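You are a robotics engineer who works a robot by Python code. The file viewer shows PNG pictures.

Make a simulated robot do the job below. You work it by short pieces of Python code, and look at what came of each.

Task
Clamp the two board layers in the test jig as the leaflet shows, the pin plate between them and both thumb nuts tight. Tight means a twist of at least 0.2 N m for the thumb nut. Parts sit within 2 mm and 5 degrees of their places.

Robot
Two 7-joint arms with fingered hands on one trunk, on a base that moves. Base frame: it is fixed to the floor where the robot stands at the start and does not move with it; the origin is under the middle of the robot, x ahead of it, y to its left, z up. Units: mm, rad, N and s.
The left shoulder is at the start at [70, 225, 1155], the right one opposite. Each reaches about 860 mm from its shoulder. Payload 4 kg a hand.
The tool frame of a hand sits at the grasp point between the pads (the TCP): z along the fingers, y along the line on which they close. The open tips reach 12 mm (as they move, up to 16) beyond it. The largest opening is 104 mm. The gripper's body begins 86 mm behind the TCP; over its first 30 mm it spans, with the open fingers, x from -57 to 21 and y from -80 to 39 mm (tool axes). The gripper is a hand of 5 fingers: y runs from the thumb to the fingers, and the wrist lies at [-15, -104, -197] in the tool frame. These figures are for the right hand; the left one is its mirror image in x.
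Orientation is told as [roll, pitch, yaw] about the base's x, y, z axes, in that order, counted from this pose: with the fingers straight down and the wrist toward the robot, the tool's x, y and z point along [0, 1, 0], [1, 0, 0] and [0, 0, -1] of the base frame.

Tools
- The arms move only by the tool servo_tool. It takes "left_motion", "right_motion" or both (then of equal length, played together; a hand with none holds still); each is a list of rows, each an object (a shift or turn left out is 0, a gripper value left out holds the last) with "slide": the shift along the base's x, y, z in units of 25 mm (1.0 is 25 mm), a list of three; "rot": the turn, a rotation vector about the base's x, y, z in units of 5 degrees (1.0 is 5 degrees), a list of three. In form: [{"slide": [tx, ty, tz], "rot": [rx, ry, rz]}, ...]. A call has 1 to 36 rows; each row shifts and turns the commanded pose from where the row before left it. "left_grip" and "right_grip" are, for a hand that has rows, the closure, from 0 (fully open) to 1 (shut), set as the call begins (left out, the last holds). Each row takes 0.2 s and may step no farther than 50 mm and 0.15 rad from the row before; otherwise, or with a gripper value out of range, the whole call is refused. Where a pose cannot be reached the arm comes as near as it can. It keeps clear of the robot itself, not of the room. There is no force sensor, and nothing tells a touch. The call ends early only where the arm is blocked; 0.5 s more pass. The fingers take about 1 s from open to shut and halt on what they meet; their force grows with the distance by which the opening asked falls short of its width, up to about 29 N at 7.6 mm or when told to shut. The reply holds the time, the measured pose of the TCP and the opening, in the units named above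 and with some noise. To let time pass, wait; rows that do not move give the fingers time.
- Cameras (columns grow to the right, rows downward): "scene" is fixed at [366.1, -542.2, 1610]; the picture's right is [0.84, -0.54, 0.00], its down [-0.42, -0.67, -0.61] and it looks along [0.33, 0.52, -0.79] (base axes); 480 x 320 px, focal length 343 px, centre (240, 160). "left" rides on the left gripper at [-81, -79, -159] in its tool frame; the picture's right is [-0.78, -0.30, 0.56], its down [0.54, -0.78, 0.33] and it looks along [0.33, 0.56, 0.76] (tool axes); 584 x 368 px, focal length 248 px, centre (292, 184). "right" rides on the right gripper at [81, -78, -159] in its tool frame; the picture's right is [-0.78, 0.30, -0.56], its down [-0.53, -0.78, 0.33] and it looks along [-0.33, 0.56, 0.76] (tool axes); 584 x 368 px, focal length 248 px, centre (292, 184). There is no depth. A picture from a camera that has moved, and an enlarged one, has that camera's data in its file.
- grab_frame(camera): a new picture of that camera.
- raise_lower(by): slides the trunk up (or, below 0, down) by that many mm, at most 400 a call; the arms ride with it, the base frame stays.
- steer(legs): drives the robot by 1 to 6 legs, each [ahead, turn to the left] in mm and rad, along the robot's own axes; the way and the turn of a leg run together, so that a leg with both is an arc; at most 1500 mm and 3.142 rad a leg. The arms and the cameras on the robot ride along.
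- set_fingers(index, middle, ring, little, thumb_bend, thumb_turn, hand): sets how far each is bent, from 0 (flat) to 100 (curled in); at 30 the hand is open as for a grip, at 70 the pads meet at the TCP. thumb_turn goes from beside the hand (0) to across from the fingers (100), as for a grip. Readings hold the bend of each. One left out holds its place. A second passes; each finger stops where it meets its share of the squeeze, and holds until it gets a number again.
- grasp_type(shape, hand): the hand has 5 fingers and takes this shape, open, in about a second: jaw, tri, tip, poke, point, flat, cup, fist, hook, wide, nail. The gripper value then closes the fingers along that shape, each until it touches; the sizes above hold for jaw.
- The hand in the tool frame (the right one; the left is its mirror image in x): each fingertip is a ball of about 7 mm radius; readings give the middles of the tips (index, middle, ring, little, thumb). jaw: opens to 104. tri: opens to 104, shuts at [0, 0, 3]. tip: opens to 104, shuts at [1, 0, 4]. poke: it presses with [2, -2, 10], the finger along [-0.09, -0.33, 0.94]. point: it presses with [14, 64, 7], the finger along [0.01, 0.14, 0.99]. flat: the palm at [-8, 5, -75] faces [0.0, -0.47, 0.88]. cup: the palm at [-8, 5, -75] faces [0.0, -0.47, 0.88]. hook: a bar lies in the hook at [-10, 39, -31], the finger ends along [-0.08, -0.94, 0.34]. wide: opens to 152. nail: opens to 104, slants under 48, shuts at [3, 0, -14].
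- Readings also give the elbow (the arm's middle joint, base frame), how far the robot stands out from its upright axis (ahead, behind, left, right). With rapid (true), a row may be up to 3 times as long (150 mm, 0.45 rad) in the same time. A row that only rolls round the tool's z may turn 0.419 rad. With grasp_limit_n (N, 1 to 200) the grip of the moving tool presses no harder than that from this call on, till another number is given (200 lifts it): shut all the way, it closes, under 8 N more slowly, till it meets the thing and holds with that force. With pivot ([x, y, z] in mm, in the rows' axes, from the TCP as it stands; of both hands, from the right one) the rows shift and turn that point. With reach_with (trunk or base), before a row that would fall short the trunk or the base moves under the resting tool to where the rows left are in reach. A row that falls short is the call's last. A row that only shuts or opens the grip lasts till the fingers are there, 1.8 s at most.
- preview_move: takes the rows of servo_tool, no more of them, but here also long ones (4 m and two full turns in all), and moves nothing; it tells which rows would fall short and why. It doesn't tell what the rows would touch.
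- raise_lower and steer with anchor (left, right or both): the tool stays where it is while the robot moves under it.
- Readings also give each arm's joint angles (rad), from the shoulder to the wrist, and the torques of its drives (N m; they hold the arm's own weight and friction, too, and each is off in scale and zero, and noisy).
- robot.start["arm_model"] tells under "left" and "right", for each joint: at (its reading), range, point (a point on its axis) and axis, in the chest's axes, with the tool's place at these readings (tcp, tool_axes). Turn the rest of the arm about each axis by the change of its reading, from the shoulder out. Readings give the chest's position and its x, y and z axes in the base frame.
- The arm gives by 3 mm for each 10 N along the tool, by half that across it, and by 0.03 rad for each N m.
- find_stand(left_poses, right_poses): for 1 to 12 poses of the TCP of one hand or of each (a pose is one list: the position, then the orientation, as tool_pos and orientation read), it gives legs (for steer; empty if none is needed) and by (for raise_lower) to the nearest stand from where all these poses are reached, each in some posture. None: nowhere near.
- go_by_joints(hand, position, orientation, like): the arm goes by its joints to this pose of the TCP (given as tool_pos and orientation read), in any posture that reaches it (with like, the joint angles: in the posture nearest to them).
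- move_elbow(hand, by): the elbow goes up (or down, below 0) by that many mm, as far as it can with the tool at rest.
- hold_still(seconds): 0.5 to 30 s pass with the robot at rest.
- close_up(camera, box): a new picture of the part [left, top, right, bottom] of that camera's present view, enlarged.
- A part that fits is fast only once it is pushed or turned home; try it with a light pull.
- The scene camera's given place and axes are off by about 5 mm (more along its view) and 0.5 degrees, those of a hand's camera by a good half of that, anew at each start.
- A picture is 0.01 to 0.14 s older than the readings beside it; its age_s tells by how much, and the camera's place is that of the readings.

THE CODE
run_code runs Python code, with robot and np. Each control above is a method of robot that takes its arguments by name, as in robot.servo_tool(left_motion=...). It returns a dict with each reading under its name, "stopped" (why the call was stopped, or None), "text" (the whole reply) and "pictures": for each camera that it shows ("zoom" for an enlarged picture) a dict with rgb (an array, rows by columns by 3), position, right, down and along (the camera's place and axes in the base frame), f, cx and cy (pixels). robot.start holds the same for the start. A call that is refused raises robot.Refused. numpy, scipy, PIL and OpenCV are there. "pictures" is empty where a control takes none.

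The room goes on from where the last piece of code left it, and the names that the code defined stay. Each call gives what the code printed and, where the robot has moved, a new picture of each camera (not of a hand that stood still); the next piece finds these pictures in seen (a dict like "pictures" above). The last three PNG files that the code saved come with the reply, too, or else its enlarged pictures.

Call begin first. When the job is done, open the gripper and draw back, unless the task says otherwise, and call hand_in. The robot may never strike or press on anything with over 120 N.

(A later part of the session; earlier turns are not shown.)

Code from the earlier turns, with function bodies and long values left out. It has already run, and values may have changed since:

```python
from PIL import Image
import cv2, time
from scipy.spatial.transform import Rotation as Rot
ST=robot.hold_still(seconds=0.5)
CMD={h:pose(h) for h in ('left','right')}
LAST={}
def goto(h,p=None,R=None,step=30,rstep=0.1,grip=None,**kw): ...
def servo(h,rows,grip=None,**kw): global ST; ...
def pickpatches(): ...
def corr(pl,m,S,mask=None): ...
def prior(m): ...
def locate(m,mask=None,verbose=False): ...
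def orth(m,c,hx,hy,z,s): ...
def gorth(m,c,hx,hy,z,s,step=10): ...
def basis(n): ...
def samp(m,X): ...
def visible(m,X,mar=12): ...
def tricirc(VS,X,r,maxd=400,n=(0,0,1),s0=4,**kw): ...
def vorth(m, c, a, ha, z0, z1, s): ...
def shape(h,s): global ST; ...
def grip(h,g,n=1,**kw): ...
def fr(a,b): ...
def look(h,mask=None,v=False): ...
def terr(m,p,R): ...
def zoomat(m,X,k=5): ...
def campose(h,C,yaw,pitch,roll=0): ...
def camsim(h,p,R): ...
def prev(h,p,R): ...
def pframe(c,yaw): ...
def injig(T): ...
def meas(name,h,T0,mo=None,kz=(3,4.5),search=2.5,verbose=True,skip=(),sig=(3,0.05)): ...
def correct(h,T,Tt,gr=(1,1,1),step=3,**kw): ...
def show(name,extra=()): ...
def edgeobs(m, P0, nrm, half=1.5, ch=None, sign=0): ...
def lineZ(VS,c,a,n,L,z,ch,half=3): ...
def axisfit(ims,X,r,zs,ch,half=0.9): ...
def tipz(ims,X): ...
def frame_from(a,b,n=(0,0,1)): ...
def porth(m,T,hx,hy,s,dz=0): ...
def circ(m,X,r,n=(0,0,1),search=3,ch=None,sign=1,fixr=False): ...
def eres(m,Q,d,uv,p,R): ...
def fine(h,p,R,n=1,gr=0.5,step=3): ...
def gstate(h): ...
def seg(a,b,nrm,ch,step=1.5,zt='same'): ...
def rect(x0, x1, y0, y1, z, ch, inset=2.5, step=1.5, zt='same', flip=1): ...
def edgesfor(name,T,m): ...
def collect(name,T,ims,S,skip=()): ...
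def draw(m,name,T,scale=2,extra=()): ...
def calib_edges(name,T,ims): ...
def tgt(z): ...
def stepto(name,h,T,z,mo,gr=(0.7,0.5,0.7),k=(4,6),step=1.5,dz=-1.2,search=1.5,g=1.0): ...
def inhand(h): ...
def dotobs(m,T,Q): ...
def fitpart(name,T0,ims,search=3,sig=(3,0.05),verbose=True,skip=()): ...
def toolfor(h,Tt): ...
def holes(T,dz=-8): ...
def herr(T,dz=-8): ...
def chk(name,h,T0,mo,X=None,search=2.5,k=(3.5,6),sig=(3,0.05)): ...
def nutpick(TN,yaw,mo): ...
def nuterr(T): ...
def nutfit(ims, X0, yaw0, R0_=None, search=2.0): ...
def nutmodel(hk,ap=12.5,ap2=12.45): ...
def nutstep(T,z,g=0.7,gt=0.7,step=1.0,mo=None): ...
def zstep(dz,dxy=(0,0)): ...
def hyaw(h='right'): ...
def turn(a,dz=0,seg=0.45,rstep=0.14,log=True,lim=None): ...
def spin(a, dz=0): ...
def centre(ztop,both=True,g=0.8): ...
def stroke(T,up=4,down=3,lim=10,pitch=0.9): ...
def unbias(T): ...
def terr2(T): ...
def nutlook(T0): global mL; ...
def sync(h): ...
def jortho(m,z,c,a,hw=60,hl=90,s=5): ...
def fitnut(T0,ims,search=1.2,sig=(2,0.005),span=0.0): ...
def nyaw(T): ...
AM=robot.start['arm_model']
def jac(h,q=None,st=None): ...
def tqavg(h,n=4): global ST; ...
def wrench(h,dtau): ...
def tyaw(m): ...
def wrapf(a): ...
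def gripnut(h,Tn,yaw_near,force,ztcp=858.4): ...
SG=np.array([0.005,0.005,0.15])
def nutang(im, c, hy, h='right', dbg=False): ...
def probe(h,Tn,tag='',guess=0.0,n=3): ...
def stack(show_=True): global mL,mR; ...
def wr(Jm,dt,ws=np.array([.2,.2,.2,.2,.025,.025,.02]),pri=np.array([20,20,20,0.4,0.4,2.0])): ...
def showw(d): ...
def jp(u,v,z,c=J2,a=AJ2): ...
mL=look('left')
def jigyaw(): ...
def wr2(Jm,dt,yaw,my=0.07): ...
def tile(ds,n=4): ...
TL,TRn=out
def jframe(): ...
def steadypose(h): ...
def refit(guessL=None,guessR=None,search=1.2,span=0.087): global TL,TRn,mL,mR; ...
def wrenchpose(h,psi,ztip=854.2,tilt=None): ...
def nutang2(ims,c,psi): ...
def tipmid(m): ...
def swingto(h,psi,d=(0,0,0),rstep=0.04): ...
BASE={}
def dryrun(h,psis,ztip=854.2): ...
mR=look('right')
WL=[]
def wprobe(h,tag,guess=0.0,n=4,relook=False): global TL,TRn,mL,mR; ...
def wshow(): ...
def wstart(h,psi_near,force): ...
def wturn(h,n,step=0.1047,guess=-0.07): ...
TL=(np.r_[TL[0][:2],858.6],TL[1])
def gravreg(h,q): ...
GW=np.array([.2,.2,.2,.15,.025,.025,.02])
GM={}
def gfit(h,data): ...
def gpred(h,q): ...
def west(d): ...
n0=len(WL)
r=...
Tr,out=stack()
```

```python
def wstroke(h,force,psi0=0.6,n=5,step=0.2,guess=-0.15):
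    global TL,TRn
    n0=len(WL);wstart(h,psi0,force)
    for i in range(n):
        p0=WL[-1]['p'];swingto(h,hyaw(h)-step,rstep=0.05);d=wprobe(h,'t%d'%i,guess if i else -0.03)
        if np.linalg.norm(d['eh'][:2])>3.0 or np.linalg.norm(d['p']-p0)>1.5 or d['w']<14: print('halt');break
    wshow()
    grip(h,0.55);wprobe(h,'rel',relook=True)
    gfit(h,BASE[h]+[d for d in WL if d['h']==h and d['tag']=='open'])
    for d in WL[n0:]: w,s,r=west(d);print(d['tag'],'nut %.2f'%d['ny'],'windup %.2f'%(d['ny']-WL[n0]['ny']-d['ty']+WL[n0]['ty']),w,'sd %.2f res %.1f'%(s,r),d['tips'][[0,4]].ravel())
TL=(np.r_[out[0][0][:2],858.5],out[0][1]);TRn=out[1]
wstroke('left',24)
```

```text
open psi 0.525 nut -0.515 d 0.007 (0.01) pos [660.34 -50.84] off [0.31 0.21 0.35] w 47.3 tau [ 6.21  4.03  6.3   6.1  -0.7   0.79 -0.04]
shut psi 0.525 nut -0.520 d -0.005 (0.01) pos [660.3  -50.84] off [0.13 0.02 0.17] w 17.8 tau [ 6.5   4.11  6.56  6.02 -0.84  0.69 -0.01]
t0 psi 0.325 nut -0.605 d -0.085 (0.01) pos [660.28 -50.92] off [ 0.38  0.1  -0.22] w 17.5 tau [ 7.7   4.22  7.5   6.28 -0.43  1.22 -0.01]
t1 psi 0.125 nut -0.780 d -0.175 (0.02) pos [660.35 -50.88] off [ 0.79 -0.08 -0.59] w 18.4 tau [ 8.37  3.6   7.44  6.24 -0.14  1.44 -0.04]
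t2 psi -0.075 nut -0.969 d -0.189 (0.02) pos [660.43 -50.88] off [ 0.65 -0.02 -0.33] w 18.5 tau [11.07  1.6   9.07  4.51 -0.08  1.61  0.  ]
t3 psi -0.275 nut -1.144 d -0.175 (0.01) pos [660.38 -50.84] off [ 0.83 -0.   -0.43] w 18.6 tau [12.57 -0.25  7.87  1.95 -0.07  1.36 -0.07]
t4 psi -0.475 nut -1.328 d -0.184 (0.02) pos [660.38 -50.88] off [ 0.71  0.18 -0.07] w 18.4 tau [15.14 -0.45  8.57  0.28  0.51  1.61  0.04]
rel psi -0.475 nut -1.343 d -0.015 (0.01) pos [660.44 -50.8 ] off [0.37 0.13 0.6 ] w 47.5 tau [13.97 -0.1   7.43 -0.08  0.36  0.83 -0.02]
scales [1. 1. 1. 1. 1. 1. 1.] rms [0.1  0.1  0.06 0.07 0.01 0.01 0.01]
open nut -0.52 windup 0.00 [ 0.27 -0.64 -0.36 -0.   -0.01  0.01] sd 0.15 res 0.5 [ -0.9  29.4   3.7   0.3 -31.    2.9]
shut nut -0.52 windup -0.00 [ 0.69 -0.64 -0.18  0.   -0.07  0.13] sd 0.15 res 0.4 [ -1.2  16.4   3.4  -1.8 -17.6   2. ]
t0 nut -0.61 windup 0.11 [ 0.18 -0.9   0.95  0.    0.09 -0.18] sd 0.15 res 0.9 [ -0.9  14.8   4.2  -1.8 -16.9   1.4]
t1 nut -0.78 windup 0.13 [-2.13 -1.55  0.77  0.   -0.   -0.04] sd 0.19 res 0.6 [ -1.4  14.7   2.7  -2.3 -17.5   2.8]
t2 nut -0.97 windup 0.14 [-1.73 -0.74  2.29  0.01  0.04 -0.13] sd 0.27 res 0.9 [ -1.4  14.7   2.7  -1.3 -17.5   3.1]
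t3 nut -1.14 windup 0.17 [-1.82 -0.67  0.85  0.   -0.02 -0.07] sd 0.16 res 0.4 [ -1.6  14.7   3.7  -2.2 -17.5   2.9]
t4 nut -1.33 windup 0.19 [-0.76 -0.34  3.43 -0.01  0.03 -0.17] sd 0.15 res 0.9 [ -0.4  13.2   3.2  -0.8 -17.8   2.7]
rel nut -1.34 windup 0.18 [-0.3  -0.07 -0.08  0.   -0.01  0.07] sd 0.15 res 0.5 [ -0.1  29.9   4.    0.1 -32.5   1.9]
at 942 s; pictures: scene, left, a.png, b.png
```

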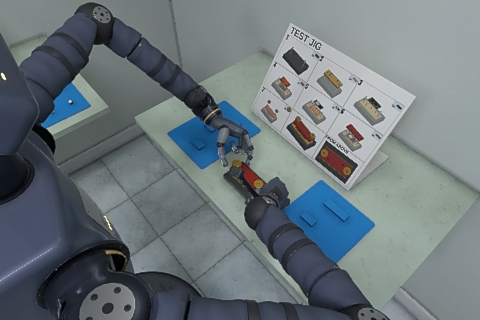

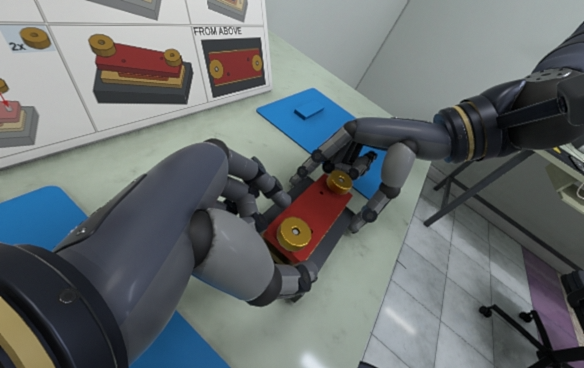

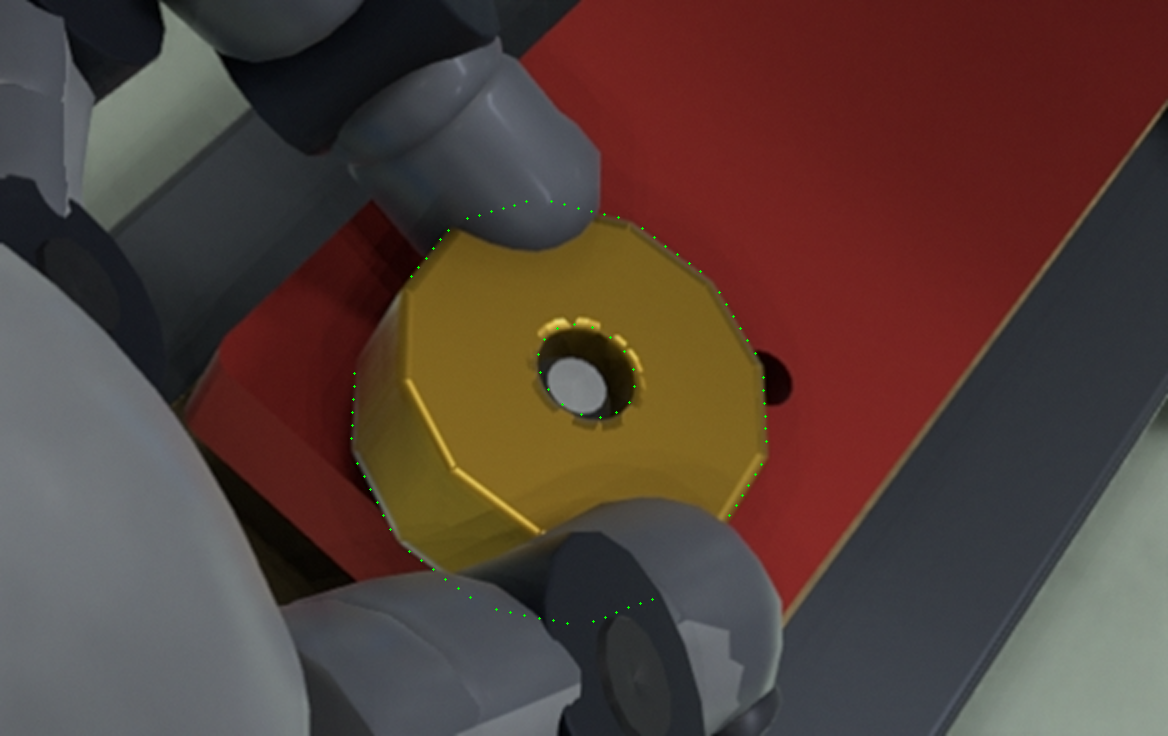

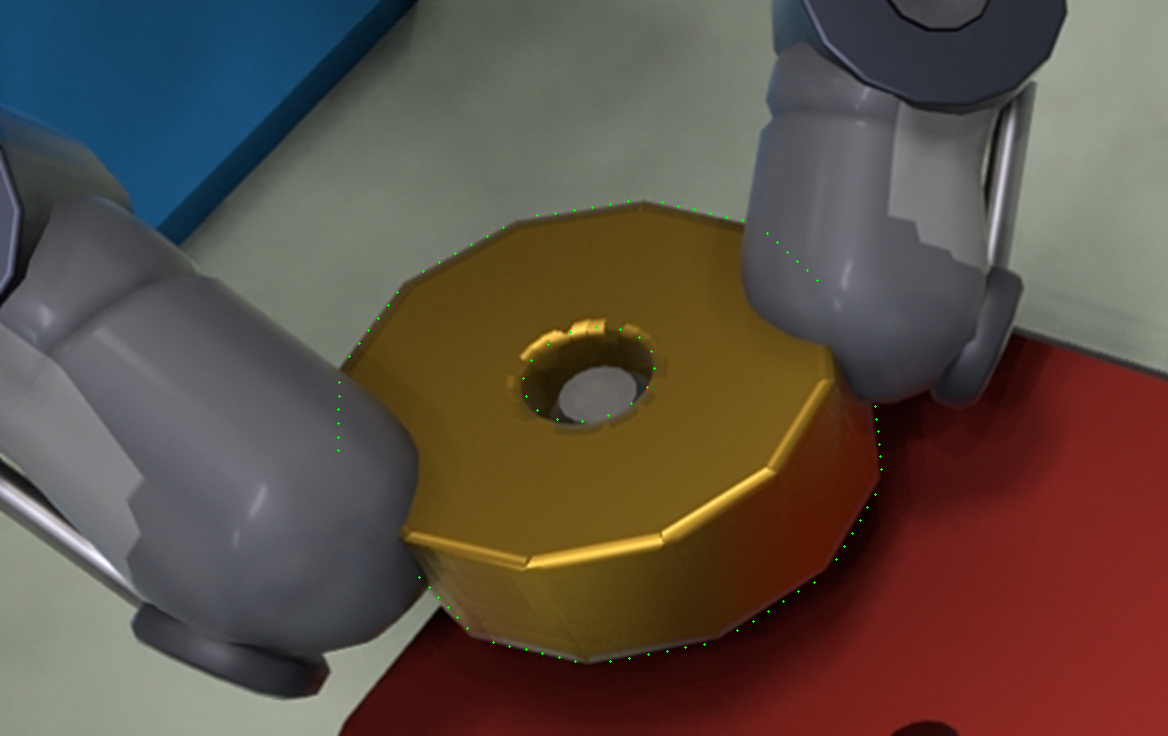

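```python
TL=(np.r_[TL[0][:2],858.4],TL[1])
wstroke('left',24)
```

```text
open psi 0.752 nut -1.338 d 0.005 (0.01) pos [660.38 -50.84] off [-0.48 -0.22 -0.25] w 47.5 tau [ 5.59  2.64  5.45  6.6  -0.92  0.71 -0.02]
shut psi 0.752 nut -1.368 d -0.030 (0.25) pos [660.41 -52.07] off [1.37 3.51 0.56] w 16.0 tau [ 5.41  1.35  4.14  6.09 -0.39  1.21 -0.09]
t0 psi 0.552 nut -1.383 d -0.015 (0.20) pos [660.94 -51.63] off [3.65 6.03 0.29] w 13.6 tau [ 5.33  0.19  2.89  7.29  0.24  2.04 -0.11]
halt
rel psi 0.552 nut -1.338 d 0.045 (0.08) pos [661.77 -52.05] off [-0.34  1.2  -0.99] w 48.2 tau [ 6.53  4.25  6.33  6.15 -0.76  0.76 -0.04]
scales [1. 1. 1. 1. 1. 1. 1.] rms [0.1  0.1  0.07 0.07 0.01 0.01 0.01]
open nut -1.34 windup 0.00 [-0.19 -0.03  0.12 -0.   -0.01  0.04] sd 0.16 res 0.6 [ -0.1  29.9   4.    0.1 -32.5   1.9]
shut nut -1.37 windup -0.03 [-0.92 -5.28 -2.44  0.01 -0.01 -0.01] sd 0.16 res 0.7 [-1.9 13.5  2.8  2.5 -9.5  0.2]
t0 nut -1.38 windup 0.15 [ -3.72 -10.36  -3.67   0.01  -0.02   0.01] sd 0.15 res 1.3 [-0.7 10.3  3.1  2.6 -8.8  1. ]
rel nut -1.34 windup 0.20 [ 0.23  0.39  0.16 -0.    0.03 -0.09] sd 0.15 res 0.4 [ -0.7  30.9   4.3  -0.2 -31.9   2.7]
at 962 s; pictures: scene, left, a.png, b.png
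```

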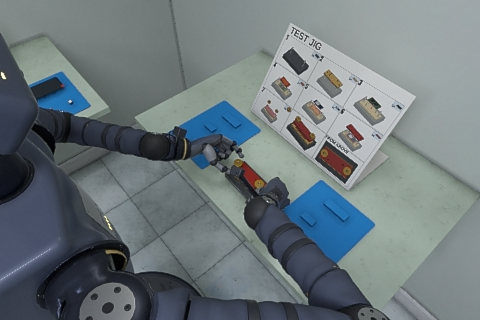

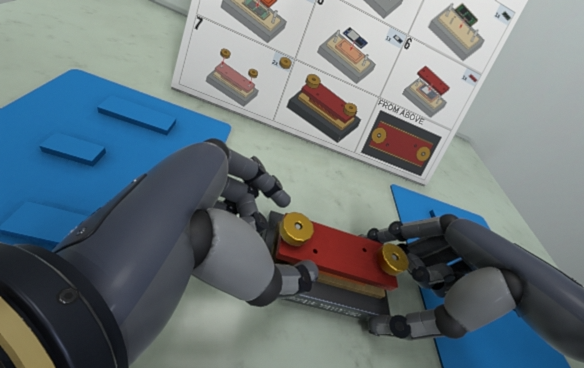

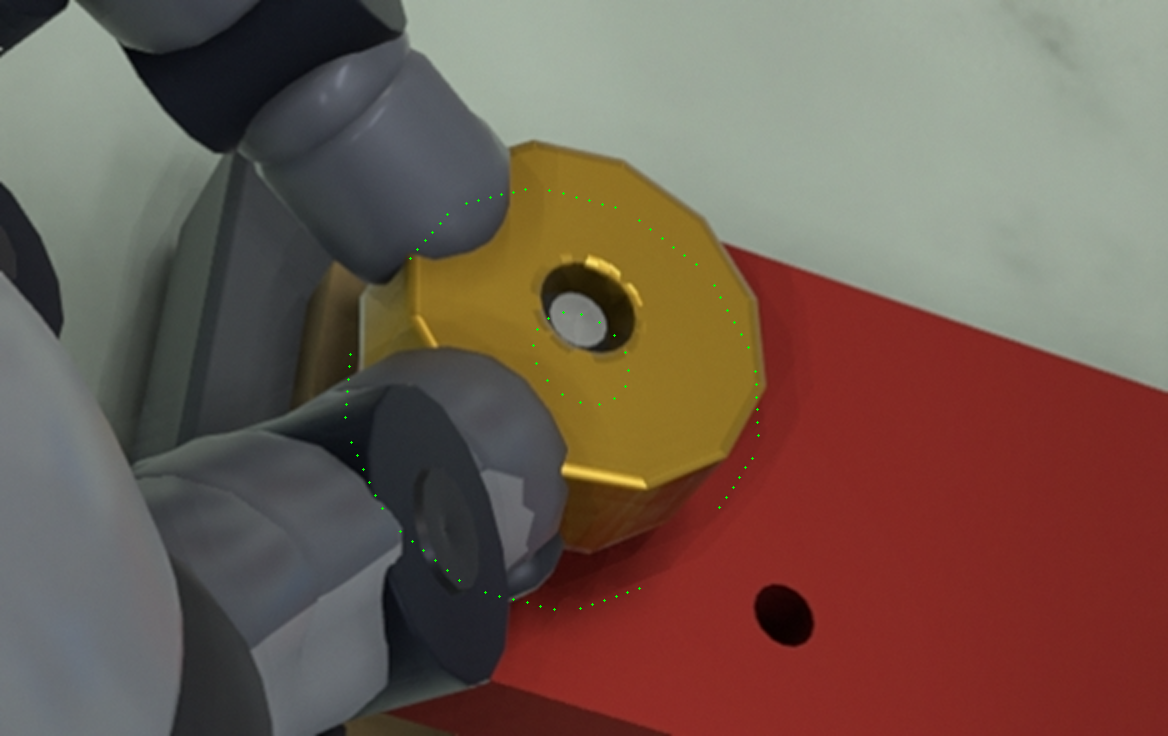

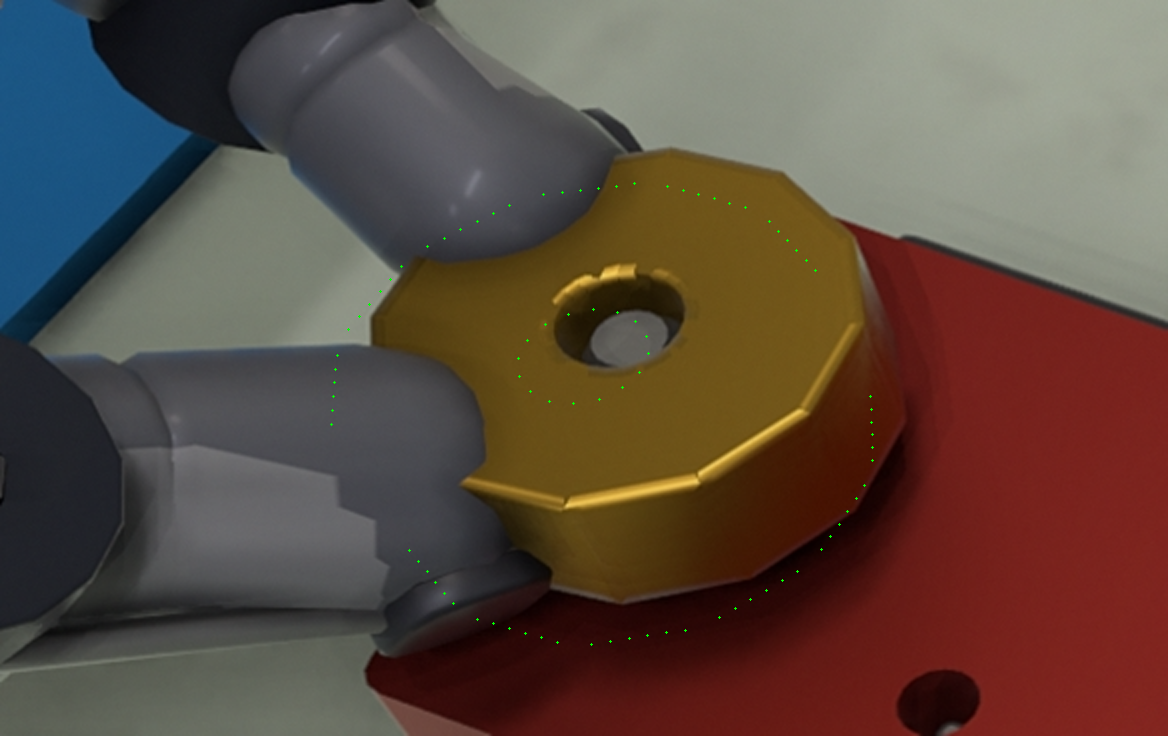

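```python
refit((np.r_[661.8,-52.0,858.4],TL[1]),(TRn[0]+[0.5,-1.2,0],TRn[1]),search=2)
gstate('right')
DEEP=1.6;SIDE=0.4
def wtarget(h,Tn,psi):
    s=1 if h=='left' else -1
    return np.r_[Tn[0][:2]+SIDE*np.array([np.cos(psi),np.sin(psi)])-s*DEEP*np.array([-np.sin(psi),np.cos(psi)]),854.0]
def swingto(h,psi,d=(0,0,0),rstep=0.04):
    # turn about the nut's axis
    p,R=CMD[h];s=1 if h=='left' else -1;y=hyaw(h)
    off=lambda a:np.r_[SIDE*np.array([np.cos(a),np.sin(a)])-s*DEEP*np.array([-np.sin(a),np.cos(a)]),0]
    c=p+3.8*R[:,2]+np.array(d)-off(y)+off(psi);Rn=Rot.from_euler('z',psi-y).as_matrix()@R
    return goto(h,c-3.8*Rn[:,2],Rn,rstep=rstep,step=2)
def wstart(h,psi_near,force):
    Tn=TL if h=='left' else TRn;psi=psi_near+wrapf(nyaw(Tn)-psi_near)
    swingto(h,psi+0.1,rstep=0.06);swingto(h,psi+0.06)
    for dp,g in ((0.03,0.9),(0.0,0.6)):
        m=look(h);e=wtarget(h,Tn,hyaw(h))-tipmid(m);swingto(h,psi+dp,g*e)
    d=wprobe(h,'open',relook=True)
    grip(h,1.0,grasp_limit_n=12);servo(h,[{'slide':[0,0,0]}]*2);d=wprobe(h,'light',n=1)
    if not wok(d): return False
    grip(h,1.0,n=4,grasp_limit_n=force);d=wprobe(h,'shut')
    return wok(d)
def wok(d):
    s=1 if d['h']=='left' else -1
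    ok=np.linalg.norm(d['eh'][:2]-[SIDE,-s*DEEP])<2.8 and d['w']>14
    if not ok: print('halt')
    return ok
def wstroke(h,force,psi0=0.55,n=5,step=0.2,guess=-0.15):
    n0=len(WL)
    if wstart(h,psi0,force):
        for i in range(n):
            p0=WL[-1]['p'];swingto(h,hyaw(h)-step,rstep=0.05);d=wprobe(h,'t%d'%i,guess if i else -0.03)
            if not wok(d) or np.linalg.norm(d['p']-p0)>1.5: break
    wshow()
    grip(h,0.55);wprobe(h,'rel',relook=True)
    gfit(h,BASE[h]+[d for d in WL if d['h']==h and d['tag']=='open'])
    for d in WL[n0:]: w,s,r=west(d);print(d['tag'],'nut %.2f'%d['ny'],'windup %.2f'%(d['ny']-WL[n0]['ny']-d['ty']+WL[n0]['ty']),w,'sd %.2f res %.1f'%(s,r),d['tips'][[0,4]].ravel())
TL=(np.r_[TL[0][:2],858.4],TL[1])
wstroke('left',24,psi0=0.7)
```

```text
L [665.16 -51.31 858.41] rel -1.424 circ [(0, 0), (1, 0)] res [-0.04 -0.25  0.07 -0.22] edges 140 med 0.03 dots []
R [ 675.78 -140.8   858.32] rel -1.972 circ [(0, 0)] res [ 0.06 -0.13] edges 143 med 0.03 dots []
jig (array([670.47, -96.06]), np.float64(0.11805592310907276))
w 76.5 idx [-1.  43.9  6. ] mid [ -9.   -2.9 -58.4] th [ -1.  -39.5   3.6] [39.0, 100.0, 100.0, 100.0, 46.0, 100.0] tq [16.94, 0.8, 9.17, 0.03, -0.81, 0.07, -0.09]
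open psi 0.788 nut -1.304 d 0.002 (0.01) pos [665.01 -51.39] off [ 0.72 -1.05 -0.7 ] w 48.2 tau [ 6.    2.25  5.28  6.74 -0.91  0.64 -0.04]
light psi 0.788 nut -1.299 d 0.005 (0.03) pos [664.93 -51.34] off [ 0.6  -1.66 -0.55] w 24.0 tau [ 5.79  2.52  5.76  6.16 -1.05  0.34 -0.01]
shut psi 0.788 nut -1.284 d 0.015 (0.04) pos [664.88 -51.3 ] off [ 0.06 -3.23 -1.21] w 18.8 tau [ 5.3   3.68  5.93  6.29 -1.14 -0.04 -0.05]
t0 psi 0.588 nut -1.343 d -0.059 (0.13) pos [664.32 -51.08] off [ 1.15 -5.27 -0.85] w 18.2 tau [ 6.73  5.75  7.57  6.39 -1.21  0.15 -0.07]
halt
rel psi 0.588 nut -1.363 d -0.020 (0.01) pos [664.41 -51.06] off [ 1.05 -2.1  -0.18] w 47.5 tau [ 6.38  3.54  6.22  6.33 -0.78  0.74 -0.03]
scales [1. 1. 1. 1. 1. 1. 1.] rms [0.11 0.1  0.06 0.08 0.01 0.02 0.01]
open nut -1.30 windup 0.00 [-0.35  0.57  0.21  0.01 -0.01  0.02] sd 0.16 res 0.9 [ -0.7  30.9   4.3  -0.2 -31.9   2.7]
light nut -1.30 windup 0.01 [ 0.58  0.41 -0.43  0.01 -0.05  0.19] sd 0.16 res 1.1 [ -0.1  16.5   3.1   0.2 -19.7   3.2]
shut nut -1.28 windup 0.02 [ 0.65  4.57  0.29 -0.   -0.01  0.06] sd 0.16 res 0.5 [ -0.1  14.9   2.6  -1.5 -17.7   3. ]
t0 nut -1.34 windup 0.16 [ 0.58  7.38  2.52 -0.    0.04 -0.18] sd 0.15 res 0.2 [ -2.3  14.3   2.8  -1.7 -17.4   1.5]
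rel nut -1.36 windup 0.14 [-0.2  -0.03  0.01  0.   -0.01  0.04] sd 0.15 res 0.6 [ -0.4  30.6   3.7  -0.3 -32.5   3.2]
at 981 s; pictures: scene, left, a.png, b.png
```

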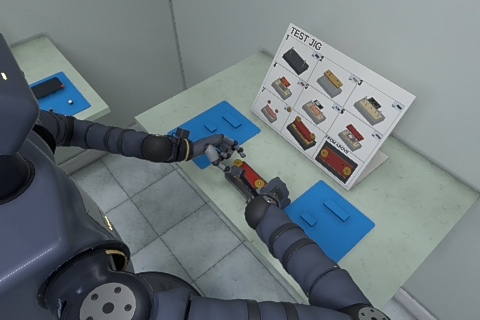

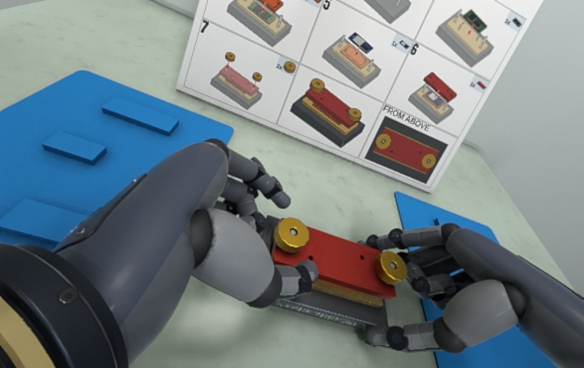

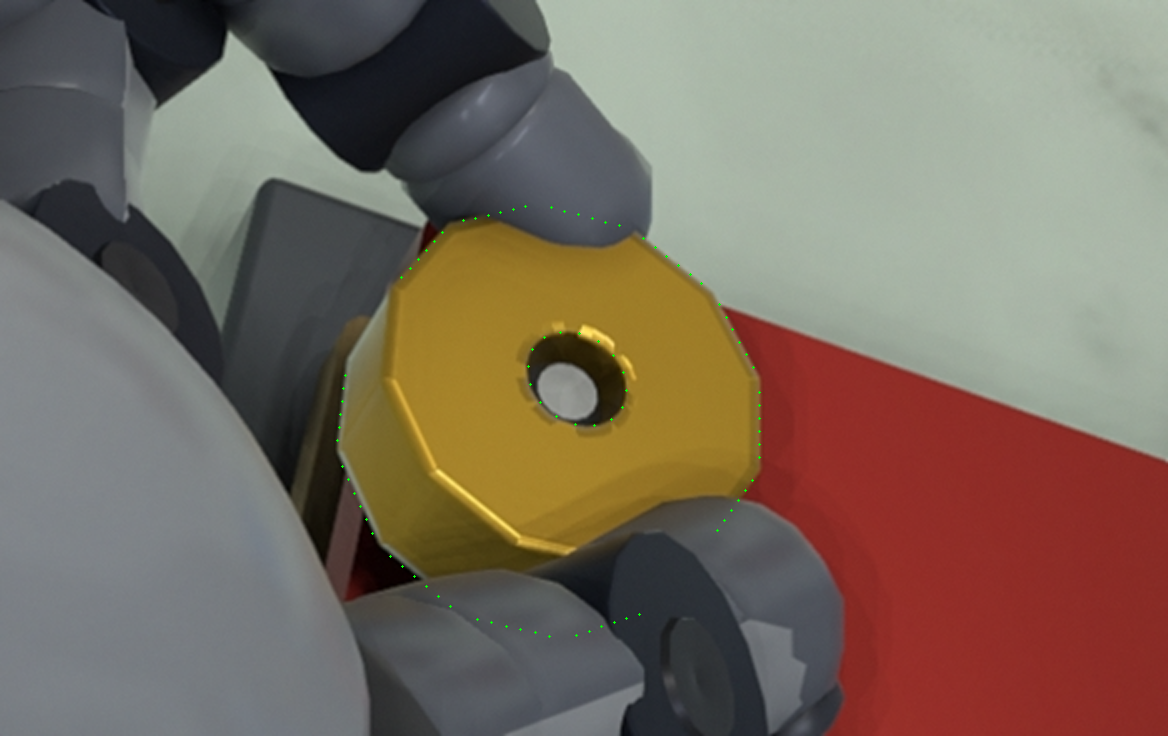

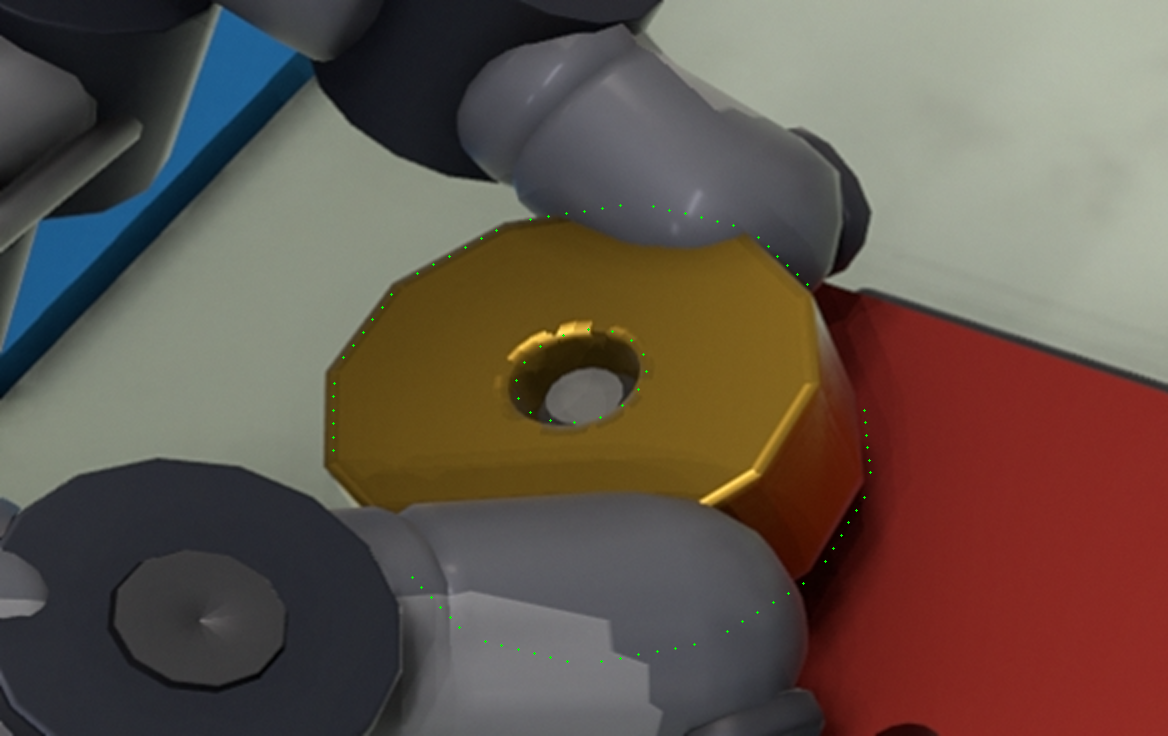

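```python
def west(d,mh=0.15,my=0.04):
    h=d['h'];dt=(d['tau']-gpred(h,d['q']))/GM[h][1];ws=np.array([.2,.2,.2,.15,.03,.03,.02]);ps=d['ty']
    ey=np.array([np.cos(ps),np.sin(ps),0]);ex=np.array([-np.sin(ps),np.cos(ps),0])
    P=np.zeros((6,6));P[:3,:3]=np.eye(3)/20;P[3,3:]=ex/mh;P[4,3:]=ey/my;P[5,5]=1/3.
    A=np.vstack([d['J']/ws[:,None],P]);w=np.linalg.lstsq(A,np.r_[dt/ws,np.zeros(6)],rcond=None)[0]
    Mz=w[5]+np.cross((d['tool']-d['p'])/1000,w[:3])[2]
    return np.array([w[:3]@ey,w[:3]@ex,w[2],w[3:]@ey,w[3:]@ex,Mz]),np.sqrt(np.diag(np.linalg.inv(A.T@A)))[5],np.linalg.norm((d['J']@w-dt)/ws)
for d in WL: w,s,r=west(d,2.0);print(d['tag'],'psi %.2f nut %.2f'%(d['ty'],d['ny']),w,'sd %.2f res %.1f'%(s,r),'q5-7',d['q'][4:])
def tile2(ds,k,n=4):
    ims=[]
    for d in ds:
        im=np.asarray(d['ims'][k]['rgb']).astype(np.uint8)[0:368,80:480].copy();cv2.putText(im,'%s %.2f w%.0f'%(d['tag'],d['cy'],d['w']),(5,20),0,0.6,(255,255,0),2);ims.append(im)
    while len(ims)%n: ims.append(0*ims[0])
    return np.vstack([np.hstack(ims[i:i+n]) for i in range(0,len(ims),n)])
sel=[WL[i] for i in (13,14,15,16,21,22,23,24,25,26,27,28)]
Image.fromarray(tile2(sel,0)).save('a.png');Image.fromarray(tile2(sel,1)).save('b.png')
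```

```text
open psi 0.65 nut 0.13 [-0.11  0.45  0.09 -0.01  0.02 -0.04] sd 0.12 res 0.4 q5-7 [-0.21 -0.96  2.13]
shut psi 0.65 nut 0.15 [ 0.44 -2.22  2.85 -0.02 -0.08  0.09] sd 0.12 res 1.8 q5-7 [-0.21 -0.96  2.13]
t0 psi 0.55 nut 0.15 [-0.17  0.23  5.19  0.01  0.09  0.01] sd 0.12 res 0.8 q5-7 [-0.09 -0.84  2.08]
t1 psi 0.44 nut 0.15 [-0.06  0.28  3.55  0.01  0.1  -0.08] sd 0.12 res 1.0 q5-7 [ 0.01 -0.73  2.03]
t2 psi 0.34 nut 0.09 [-0.64 -0.36  3.42  0.    0.02 -0.08] sd 0.12 res 0.7 q5-7 [ 0.16 -0.6   1.95]
t0 psi 0.23 nut 0.01 [-0.94  0.32  0.97 -0.    0.03 -0.12] sd 0.13 res 0.2 q5-7 [ 0.31 -0.47  1.85]
t1 psi 0.13 nut -0.08 [-1.44 -0.12  0.93  0.01  0.08 -0.2 ] sd 0.17 res 0.8 q5-7 [ 0.49 -0.35  1.73]
t2 psi 0.03 nut -0.17 [ 0.04  0.65  1.83  0.01  0.25 -0.55] sd 0.26 res 0.8 q5-7 [ 0.69 -0.2   1.6 ]
t3 psi -0.08 nut -0.27 [ 0.45  1.8   1.99  0.    0.39 -0.72] sd 0.68 res 0.1 q5-7 [0.9  0.01 1.53]
t0 psi -0.18 nut -0.37 [-1.21 -0.65  1.7  -0.   -0.02 -0.07] sd 0.22 res 0.7 q5-7 [0.87 0.22 1.65]
t1 psi -0.29 nut -0.44 [-1.81  0.46  3.49 -0.   -0.06  0.  ] sd 0.15 res 0.6 q5-7 [0.78 0.38 1.8 ]
t2 psi -0.39 nut -0.54 [-1.44 -0.19  0.57 -0.    0.01 -0.09] sd 0.13 res 0.1 q5-7 [0.62 0.5  1.94]
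rel psi -0.40 nut -0.52 [ 0.15 -0.14 -0.23 -0.01  0.01 -0.03] sd 0.13 res 1.1 q5-7 [0.62 0.5  1.94]
open psi 0.52 nut -0.52 [ 0.37 -0.7  -0.42 -0.   -0.01 -0.  ] sd 0.12 res 0.7 q5-7 [-0.07 -0.83  2.07]
shut psi 0.52 nut -0.52 [ 0.65 -0.79 -0.28  0.   -0.08  0.16] sd 0.12 res 0.3 q5-7 [-0.07 -0.83  2.07]
t0 psi 0.33 nut -0.61 [ 0.47 -0.98  0.96  0.01  0.12 -0.24] sd 0.12 res 1.1 q5-7 [ 0.18 -0.58  1.94]
t1 psi 0.13 nut -0.78 [-2.1  -1.65  0.77  0.01 -0.   -0.03] sd 0.17 res 1.0 q5-7 [ 0.51 -0.35  1.72]
t2 psi -0.07 nut -0.97 [-1.31  0.4   3.01  0.01  0.39 -0.76] sd 0.60 res 0.8 q5-7 [ 0.93 -0.01  1.49]
t3 psi -0.27 nut -1.14 [-1.96 -0.78  0.82  0.01 -0.05 -0.02] sd 0.15 res 0.6 q5-7 [0.83 0.37 1.74]
t4 psi -0.47 nut -1.33 [-0.4  -0.19  3.45 -0.01  0.07 -0.25] sd 0.12 res 1.2 q5-7 [0.59 0.61 1.98]
rel psi -0.48 nut -1.34 [-0.14 -0.03 -0.03  0.    0.    0.04] sd 0.12 res 0.6 q5-7 [0.59 0.62 1.99]
open psi 0.75 nut -1.34 [-0.08 -0.12  0.06 -0.01 -0.01  0.03] sd 0.13 res 1.0 q5-7 [-0.3  -1.11  2.19]
shut psi 0.76 nut -1.37 [-0.82 -5.39 -2.45  0.01 -0.01 -0.01] sd 0.13 res 0.6 q5-7 [-0.31 -1.12  2.19]
t0 psi 0.56 nut -1.38 [ -3.75 -10.52  -3.69   0.02  -0.03   0.04] sd 0.12 res 1.7 q5-7 [-0.09 -0.89  2.12]
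rel psi 0.55 nut -1.34 [ 0.37  0.35  0.13 -0.    0.04 -0.12] sd 0.12 res 0.6 q5-7 [-0.09 -0.88  2.11]
open psi 0.79 nut -1.30 [-0.38  0.52  0.25  0.02 -0.01  0.03] sd 0.13 res 1.3 q5-7 [-0.33 -1.16  2.2 ]
light psi 0.79 nut -1.30 [ 0.42  0.25 -0.46  0.01 -0.07  0.24] sd 0.13 res 1.5 q5-7 [-0.33 -1.16  2.2 ]
shut psi 0.79 nut -1.28 [ 0.63  4.56  0.27 -0.   -0.01  0.07] sd 0.13 res 0.7 q5-7 [-0.33 -1.16  2.2 ]
t0 psi 0.60 nut -1.34 [ 0.66  7.46  2.56 -0.    0.05 -0.2 ] sd 0.12 res 0.2 q5-7 [-0.13 -0.94  2.12]
rel psi 0.59 nut -1.36 [-0.24 -0.06  0.01  0.01 -0.02  0.05] sd 0.12 res 0.8 q5-7 [-0.12 -0.93  2.12]
at 981 s; pictures: a.png, b.png
```

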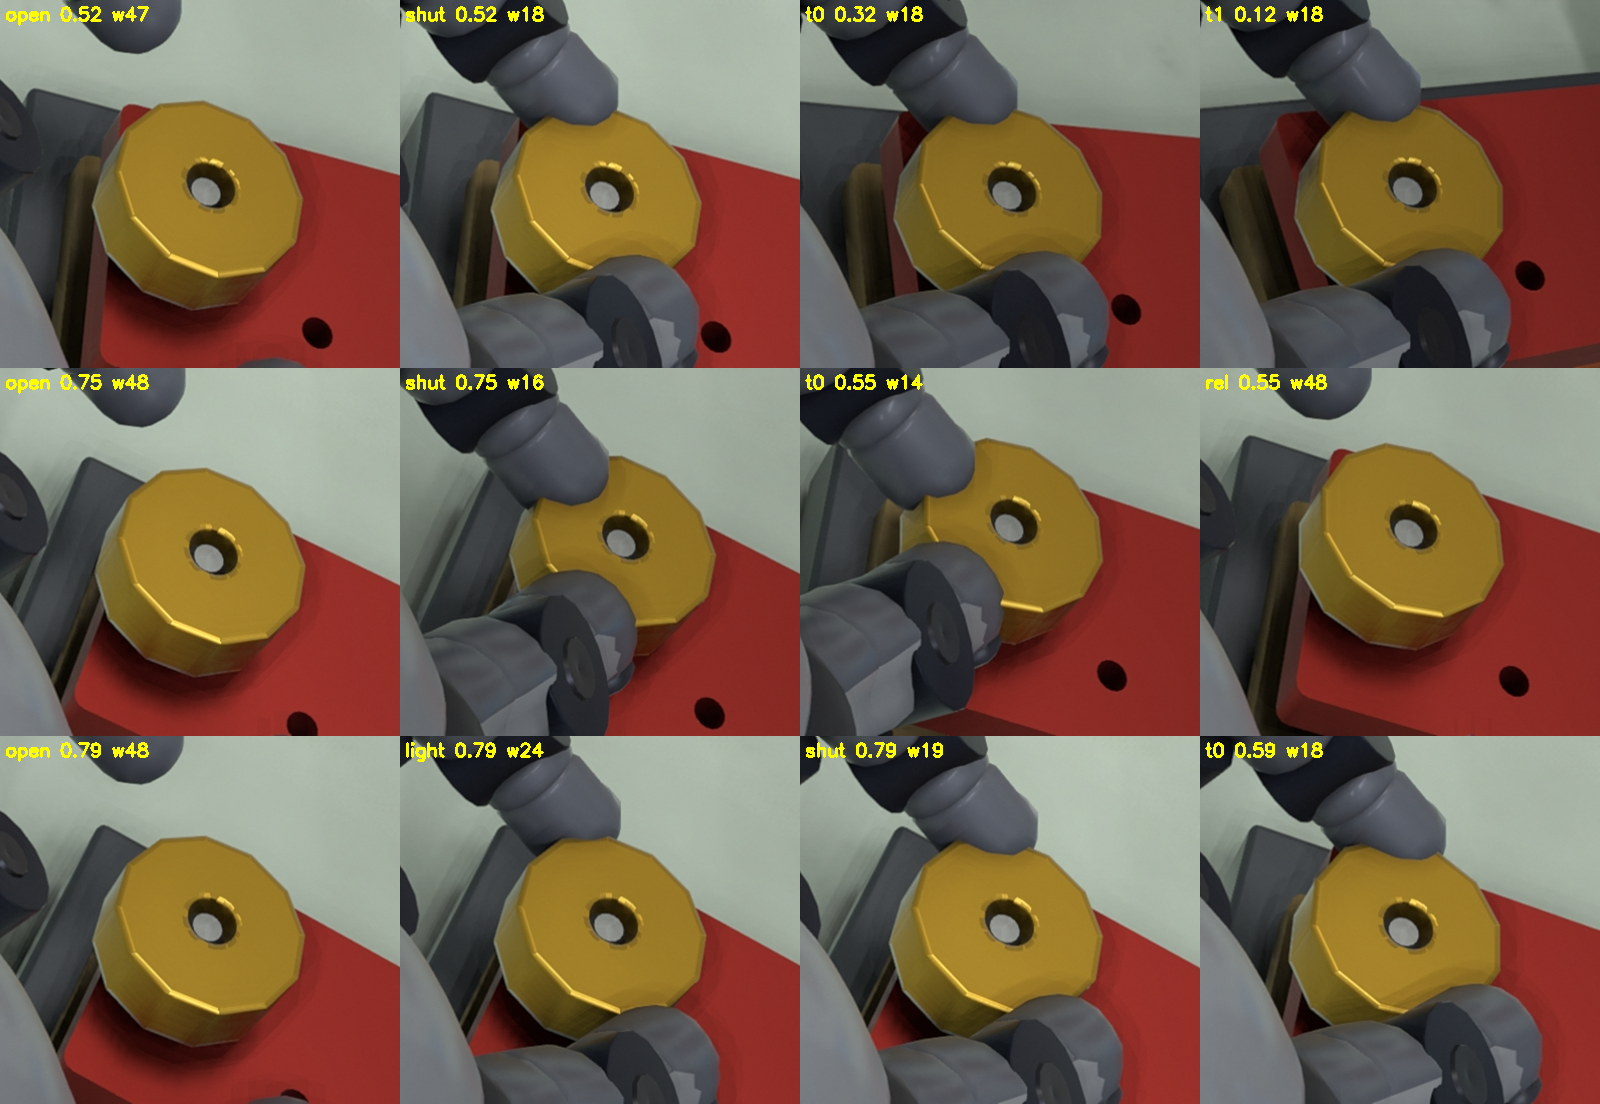

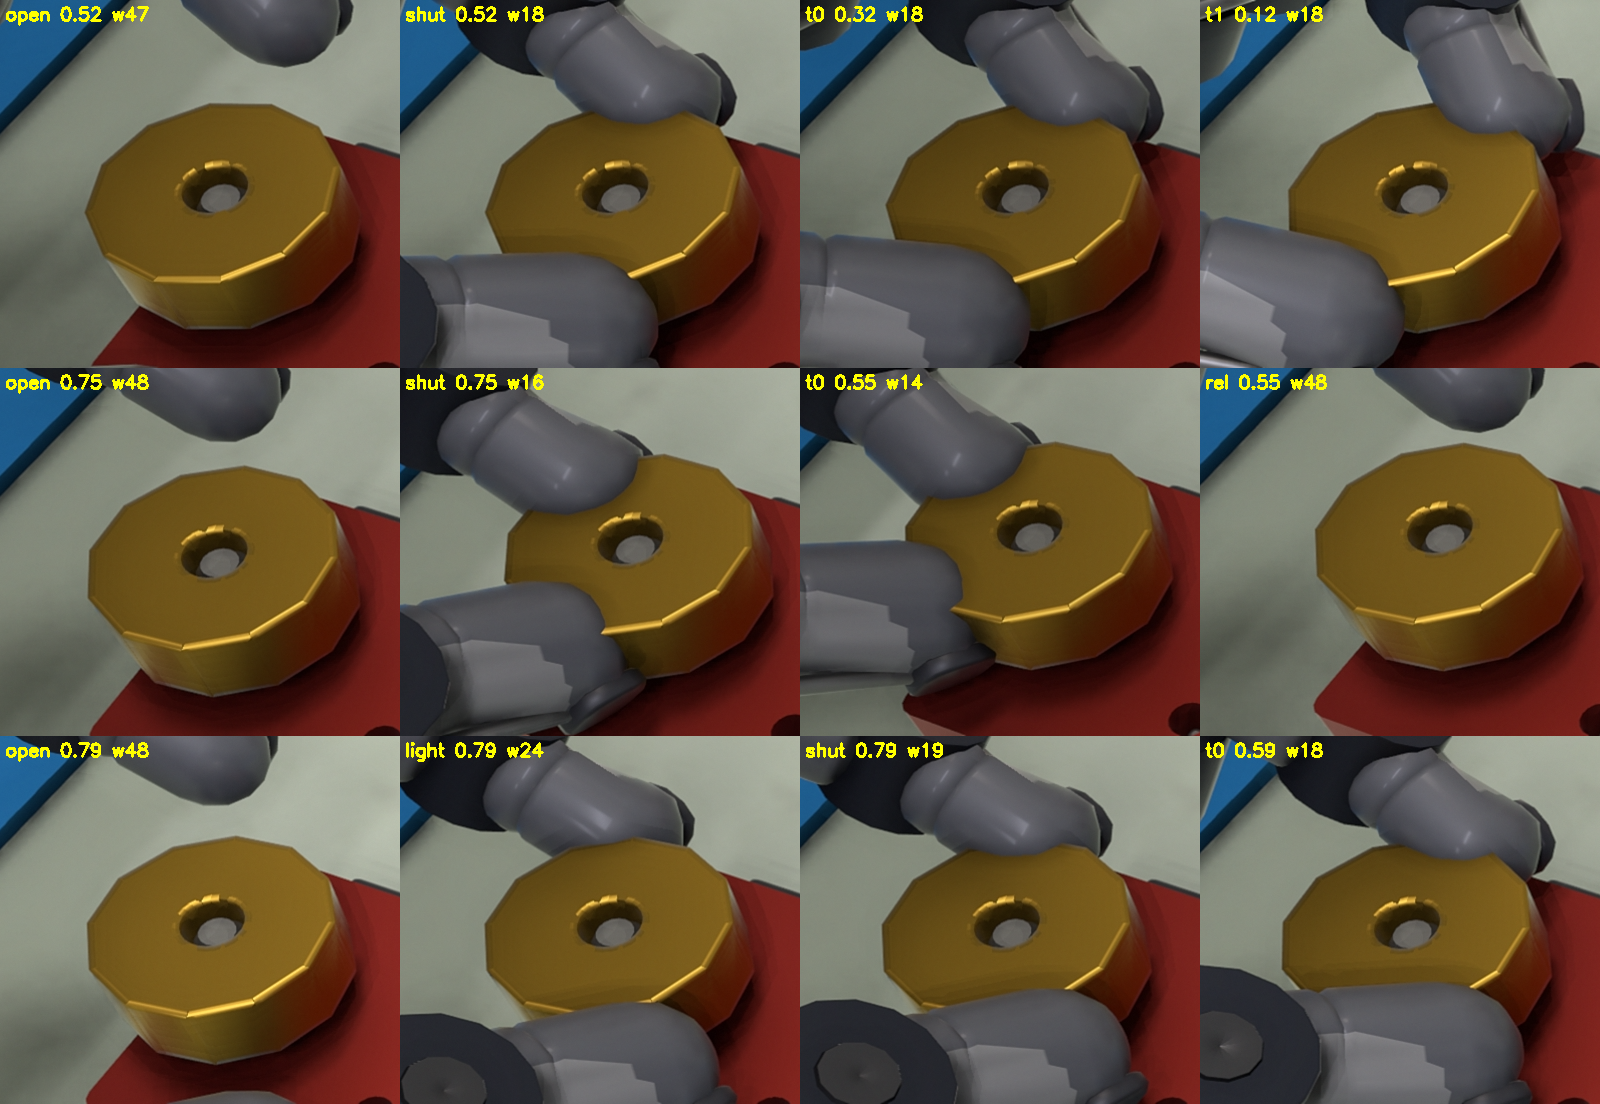

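```python
DEEP=0.5;SIDE=0.3;LEAD=0.1
def wstart(h,psi_near,force):
    Tn=TL if h=='left' else TRn;psi=psi_near+wrapf(nyaw(Tn)+LEAD-psi_near)
    swingto(h,psi+0.1,rstep=0.06);swingto(h,psi+0.06)
    for dp,g in ((0.03,0.9),(0.0,0.6)):
        m=look(h);e=wtarget(h,Tn,hyaw(h))-tipmid(m);swingto(h,psi+dp,g*e)
    d=wprobe(h,'open',relook=True)
    grip(h,1.0,grasp_limit_n=12);servo(h,[{'slide':[0,0,0]}]*1);d=wprobe(h,'light',n=1)
    if not wok(d): return False
    swingto(h,hyaw(h)-0.03,wfix(d,0.6))
    grip(h,1.0,n=3,grasp_limit_n=force);d=wprobe(h,'shut',n=1)
    return wok(d)
def wfix(d,g):
    s=1 if d['h']=='left' else -1;ps=d['ty'];e=-s*DEEP-d['eh'][1]
    e=np.sign(e)*max(0,abs(e)-0.2)
    return np.r_[np.clip(g*e,-2.5,2.5)*np.array([-np.sin(ps),np.cos(ps)]),0]
def wstroke(h,force,psi0=0.4,psi1=-0.6,step=0.13,guess=-0.1,nh=2):
    n0=len(WL)
    if wstart(h,psi0,force):
        i=0
        while hyaw(h)-step>psi1:
            p0=WL[-1]['p'];swingto(h,hyaw(h)-step,wfix(WL[-1],0.7),rstep=0.05);d=wprobe(h,'t%d'%i,guess if i else -0.03,n=nh);i+=1
            if not wok(d) or np.linalg.norm(d['p']-p0)>1.5: break
    wshow()
    grip(h,0.55);wprobe(h,'rel',relook=True)
    gfit(h,BASE[h]+[d for d in WL if d['h']==h and d['tag']=='open'])
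    for d in WL[n0:]: w,s,r=west(d,0.4);print(d['tag'],'nut %.2f'%d['ny'],'windup %.2f'%(d['ny']-WL[n0]['ny']-d['ty']+WL[n0]['ty']),w,'sd %.2f res %.1f'%(s,r),d['tips'][[0,4]].ravel())
p,R=CMD['left'];print(prev('left',p,Rot.from_euler('z',-0.62-hyaw('left')).as_matrix()@R)[:40])
wstroke('left',24)
```

```text
every row is in reach
left fingertips at
open psi 0.308 nut -1.363 d -0.000 (0.01) pos [664.45 -51.11] off [ 0.49 -0.44  0.06] w 47.5 tau [ 7.49  4.83  7.44  5.39 -0.51  0.89 -0.04]
light psi 0.308 nut -1.363 d -0.000 (0.01) pos [664.37 -51.11] off [ 0.78 -0.58  0.02] w 18.5 tau [ 7.18  4.08  6.38  6.41 -0.3   1.1  -0.05]
shut psi 0.278 nut -1.368 d -0.005 (0.04) pos [664.52 -51.12] off [ 0.27 -0.22 -0.01] w 14.9 tau [ 6.77  4.09  6.13  6.63 -0.17  1.19 -0.06]
t0 psi 0.148 nut -1.443 d -0.075 (0.04) pos [664.48 -51.11] off [ 0.32 -0.06 -0.27] w 14.9 tau [ 7.26  3.87  6.4   6.07 -0.06  1.21 -0.16]
t1 psi 0.018 nut -1.558 d -0.115 (0.03) pos [664.4  -51.11] off [ 0.45 -0.03 -0.36] w 14.8 tau [ 8.8   3.29  7.14  5.16 -0.09  1.13 -0.09]
t2 psi -0.112 nut -1.693 d -0.135 (0.02) pos [664.41 -51.13] off [ 0.4  -0.16 -0.12] w 14.7 tau [10.03 -0.24  7.24  4.06 -0.32  1.11 -0.16]
t3 psi -0.242 nut -1.813 d -0.120 (0.06) pos [664.34 -51.1 ] off [ 0.48 -0.33 -0.09] w 14.7 tau [11.76 -1.87  7.21  3.09 -0.33  1.42 -0.09]
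t4 psi -0.372 nut -1.936 d -0.124 (0.12) pos [664.35 -51.03] off [ 0.53 -0.4  -0.2 ] w 14.4 tau [12.4  -1.32  7.19  2.42 -0.31  1.4  -0.15]
t5 psi -0.502 nut -2.071 d -0.135 (0.10) pos [664.41 -51.08] off [ 0.58 -0.51 -0.32] w 14.4 tau [12.44 -1.7   6.93  1.48 -0.15  1.21 -0.15]
rel psi -0.502 nut -2.051 d 0.020 (0.01) pos [664.44 -51.06] off [-0.06 -2.49 -0.14] w 46.9 tau [14.16 -0.09  7.46 -0.24  0.38  0.8  -0.03]
scales [1. 1. 1. 1. 1. 1. 1.] rms [0.11 0.1  0.06 0.08 0.01 0.02 0.01]
open nut -1.36 windup 0.00 [ 0.19 -0.07 -0.09 -0.    0.01 -0.04] sd 0.12 res 0.5 [ -0.4  30.6   3.7  -0.3 -32.5   3.2]
light nut -1.36 windup -0.00 [-2.4  -0.99 -0.14  0.02 -0.04  0.13] sd 0.12 res 1.5 [  0.2  14.    4.1  -0.1 -18.4   3.1]
shut nut -1.37 windup 0.02 [-3.65 -0.7  -0.15  0.01 -0.04  0.12] sd 0.12 res 0.7 [ -1.6  15.6   4.2  -0.4 -18.    2.6]
t0 nut -1.44 windup 0.07 [-2.95 -0.92 -0.8   0.01  0.1  -0.32] sd 0.15 res 0.5 [  0.2  14.9   3.6  -0.7 -17.    3.3]
t1 nut -1.56 windup 0.09 [-2.88 -0.37 -0.16  0.01  0.09 -0.2 ] sd 0.24 res 1.9 [  0.2  14.9   3.6  -1.1 -18.2   3.6]
t2 nut -1.69 windup 0.08 [-1.84 -1.55 -0.81 -0.01  0.3  -0.73] sd 0.38 res 1.2 [  0.2  14.9   3.6  -0.3 -16.7   4. ]
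t3 nut -1.81 windup 0.09 [-1.74 -2.73 -0.4   0.    0.23 -0.48] sd 0.16 res 2.5 [  0.2  14.9   3.6  -0.3 -16.7   4. ]
t4 nut -1.94 windup 0.10 [-2.2  -2.47 -0.66  0.02  0.07 -0.31] sd 0.13 res 1.8 [  0.2  14.9   3.6   0.3 -18.    2.6]
t5 nut -2.07 windup 0.09 [-0.78 -3.17 -2.01 -0.01  0.07 -0.3 ] sd 0.12 res 0.9 [  0.2  14.9   3.6   0.3 -18.    2.6]
rel nut -2.05 windup 0.12 [ 0.19  0.11 -0.07 -0.    0.02 -0.03] sd 0.12 res 0.4 [  0.   31.5   3.7   0.8 -32.4   2.9]
at 1007 s; pictures: scene, left, a.png, b.png
```

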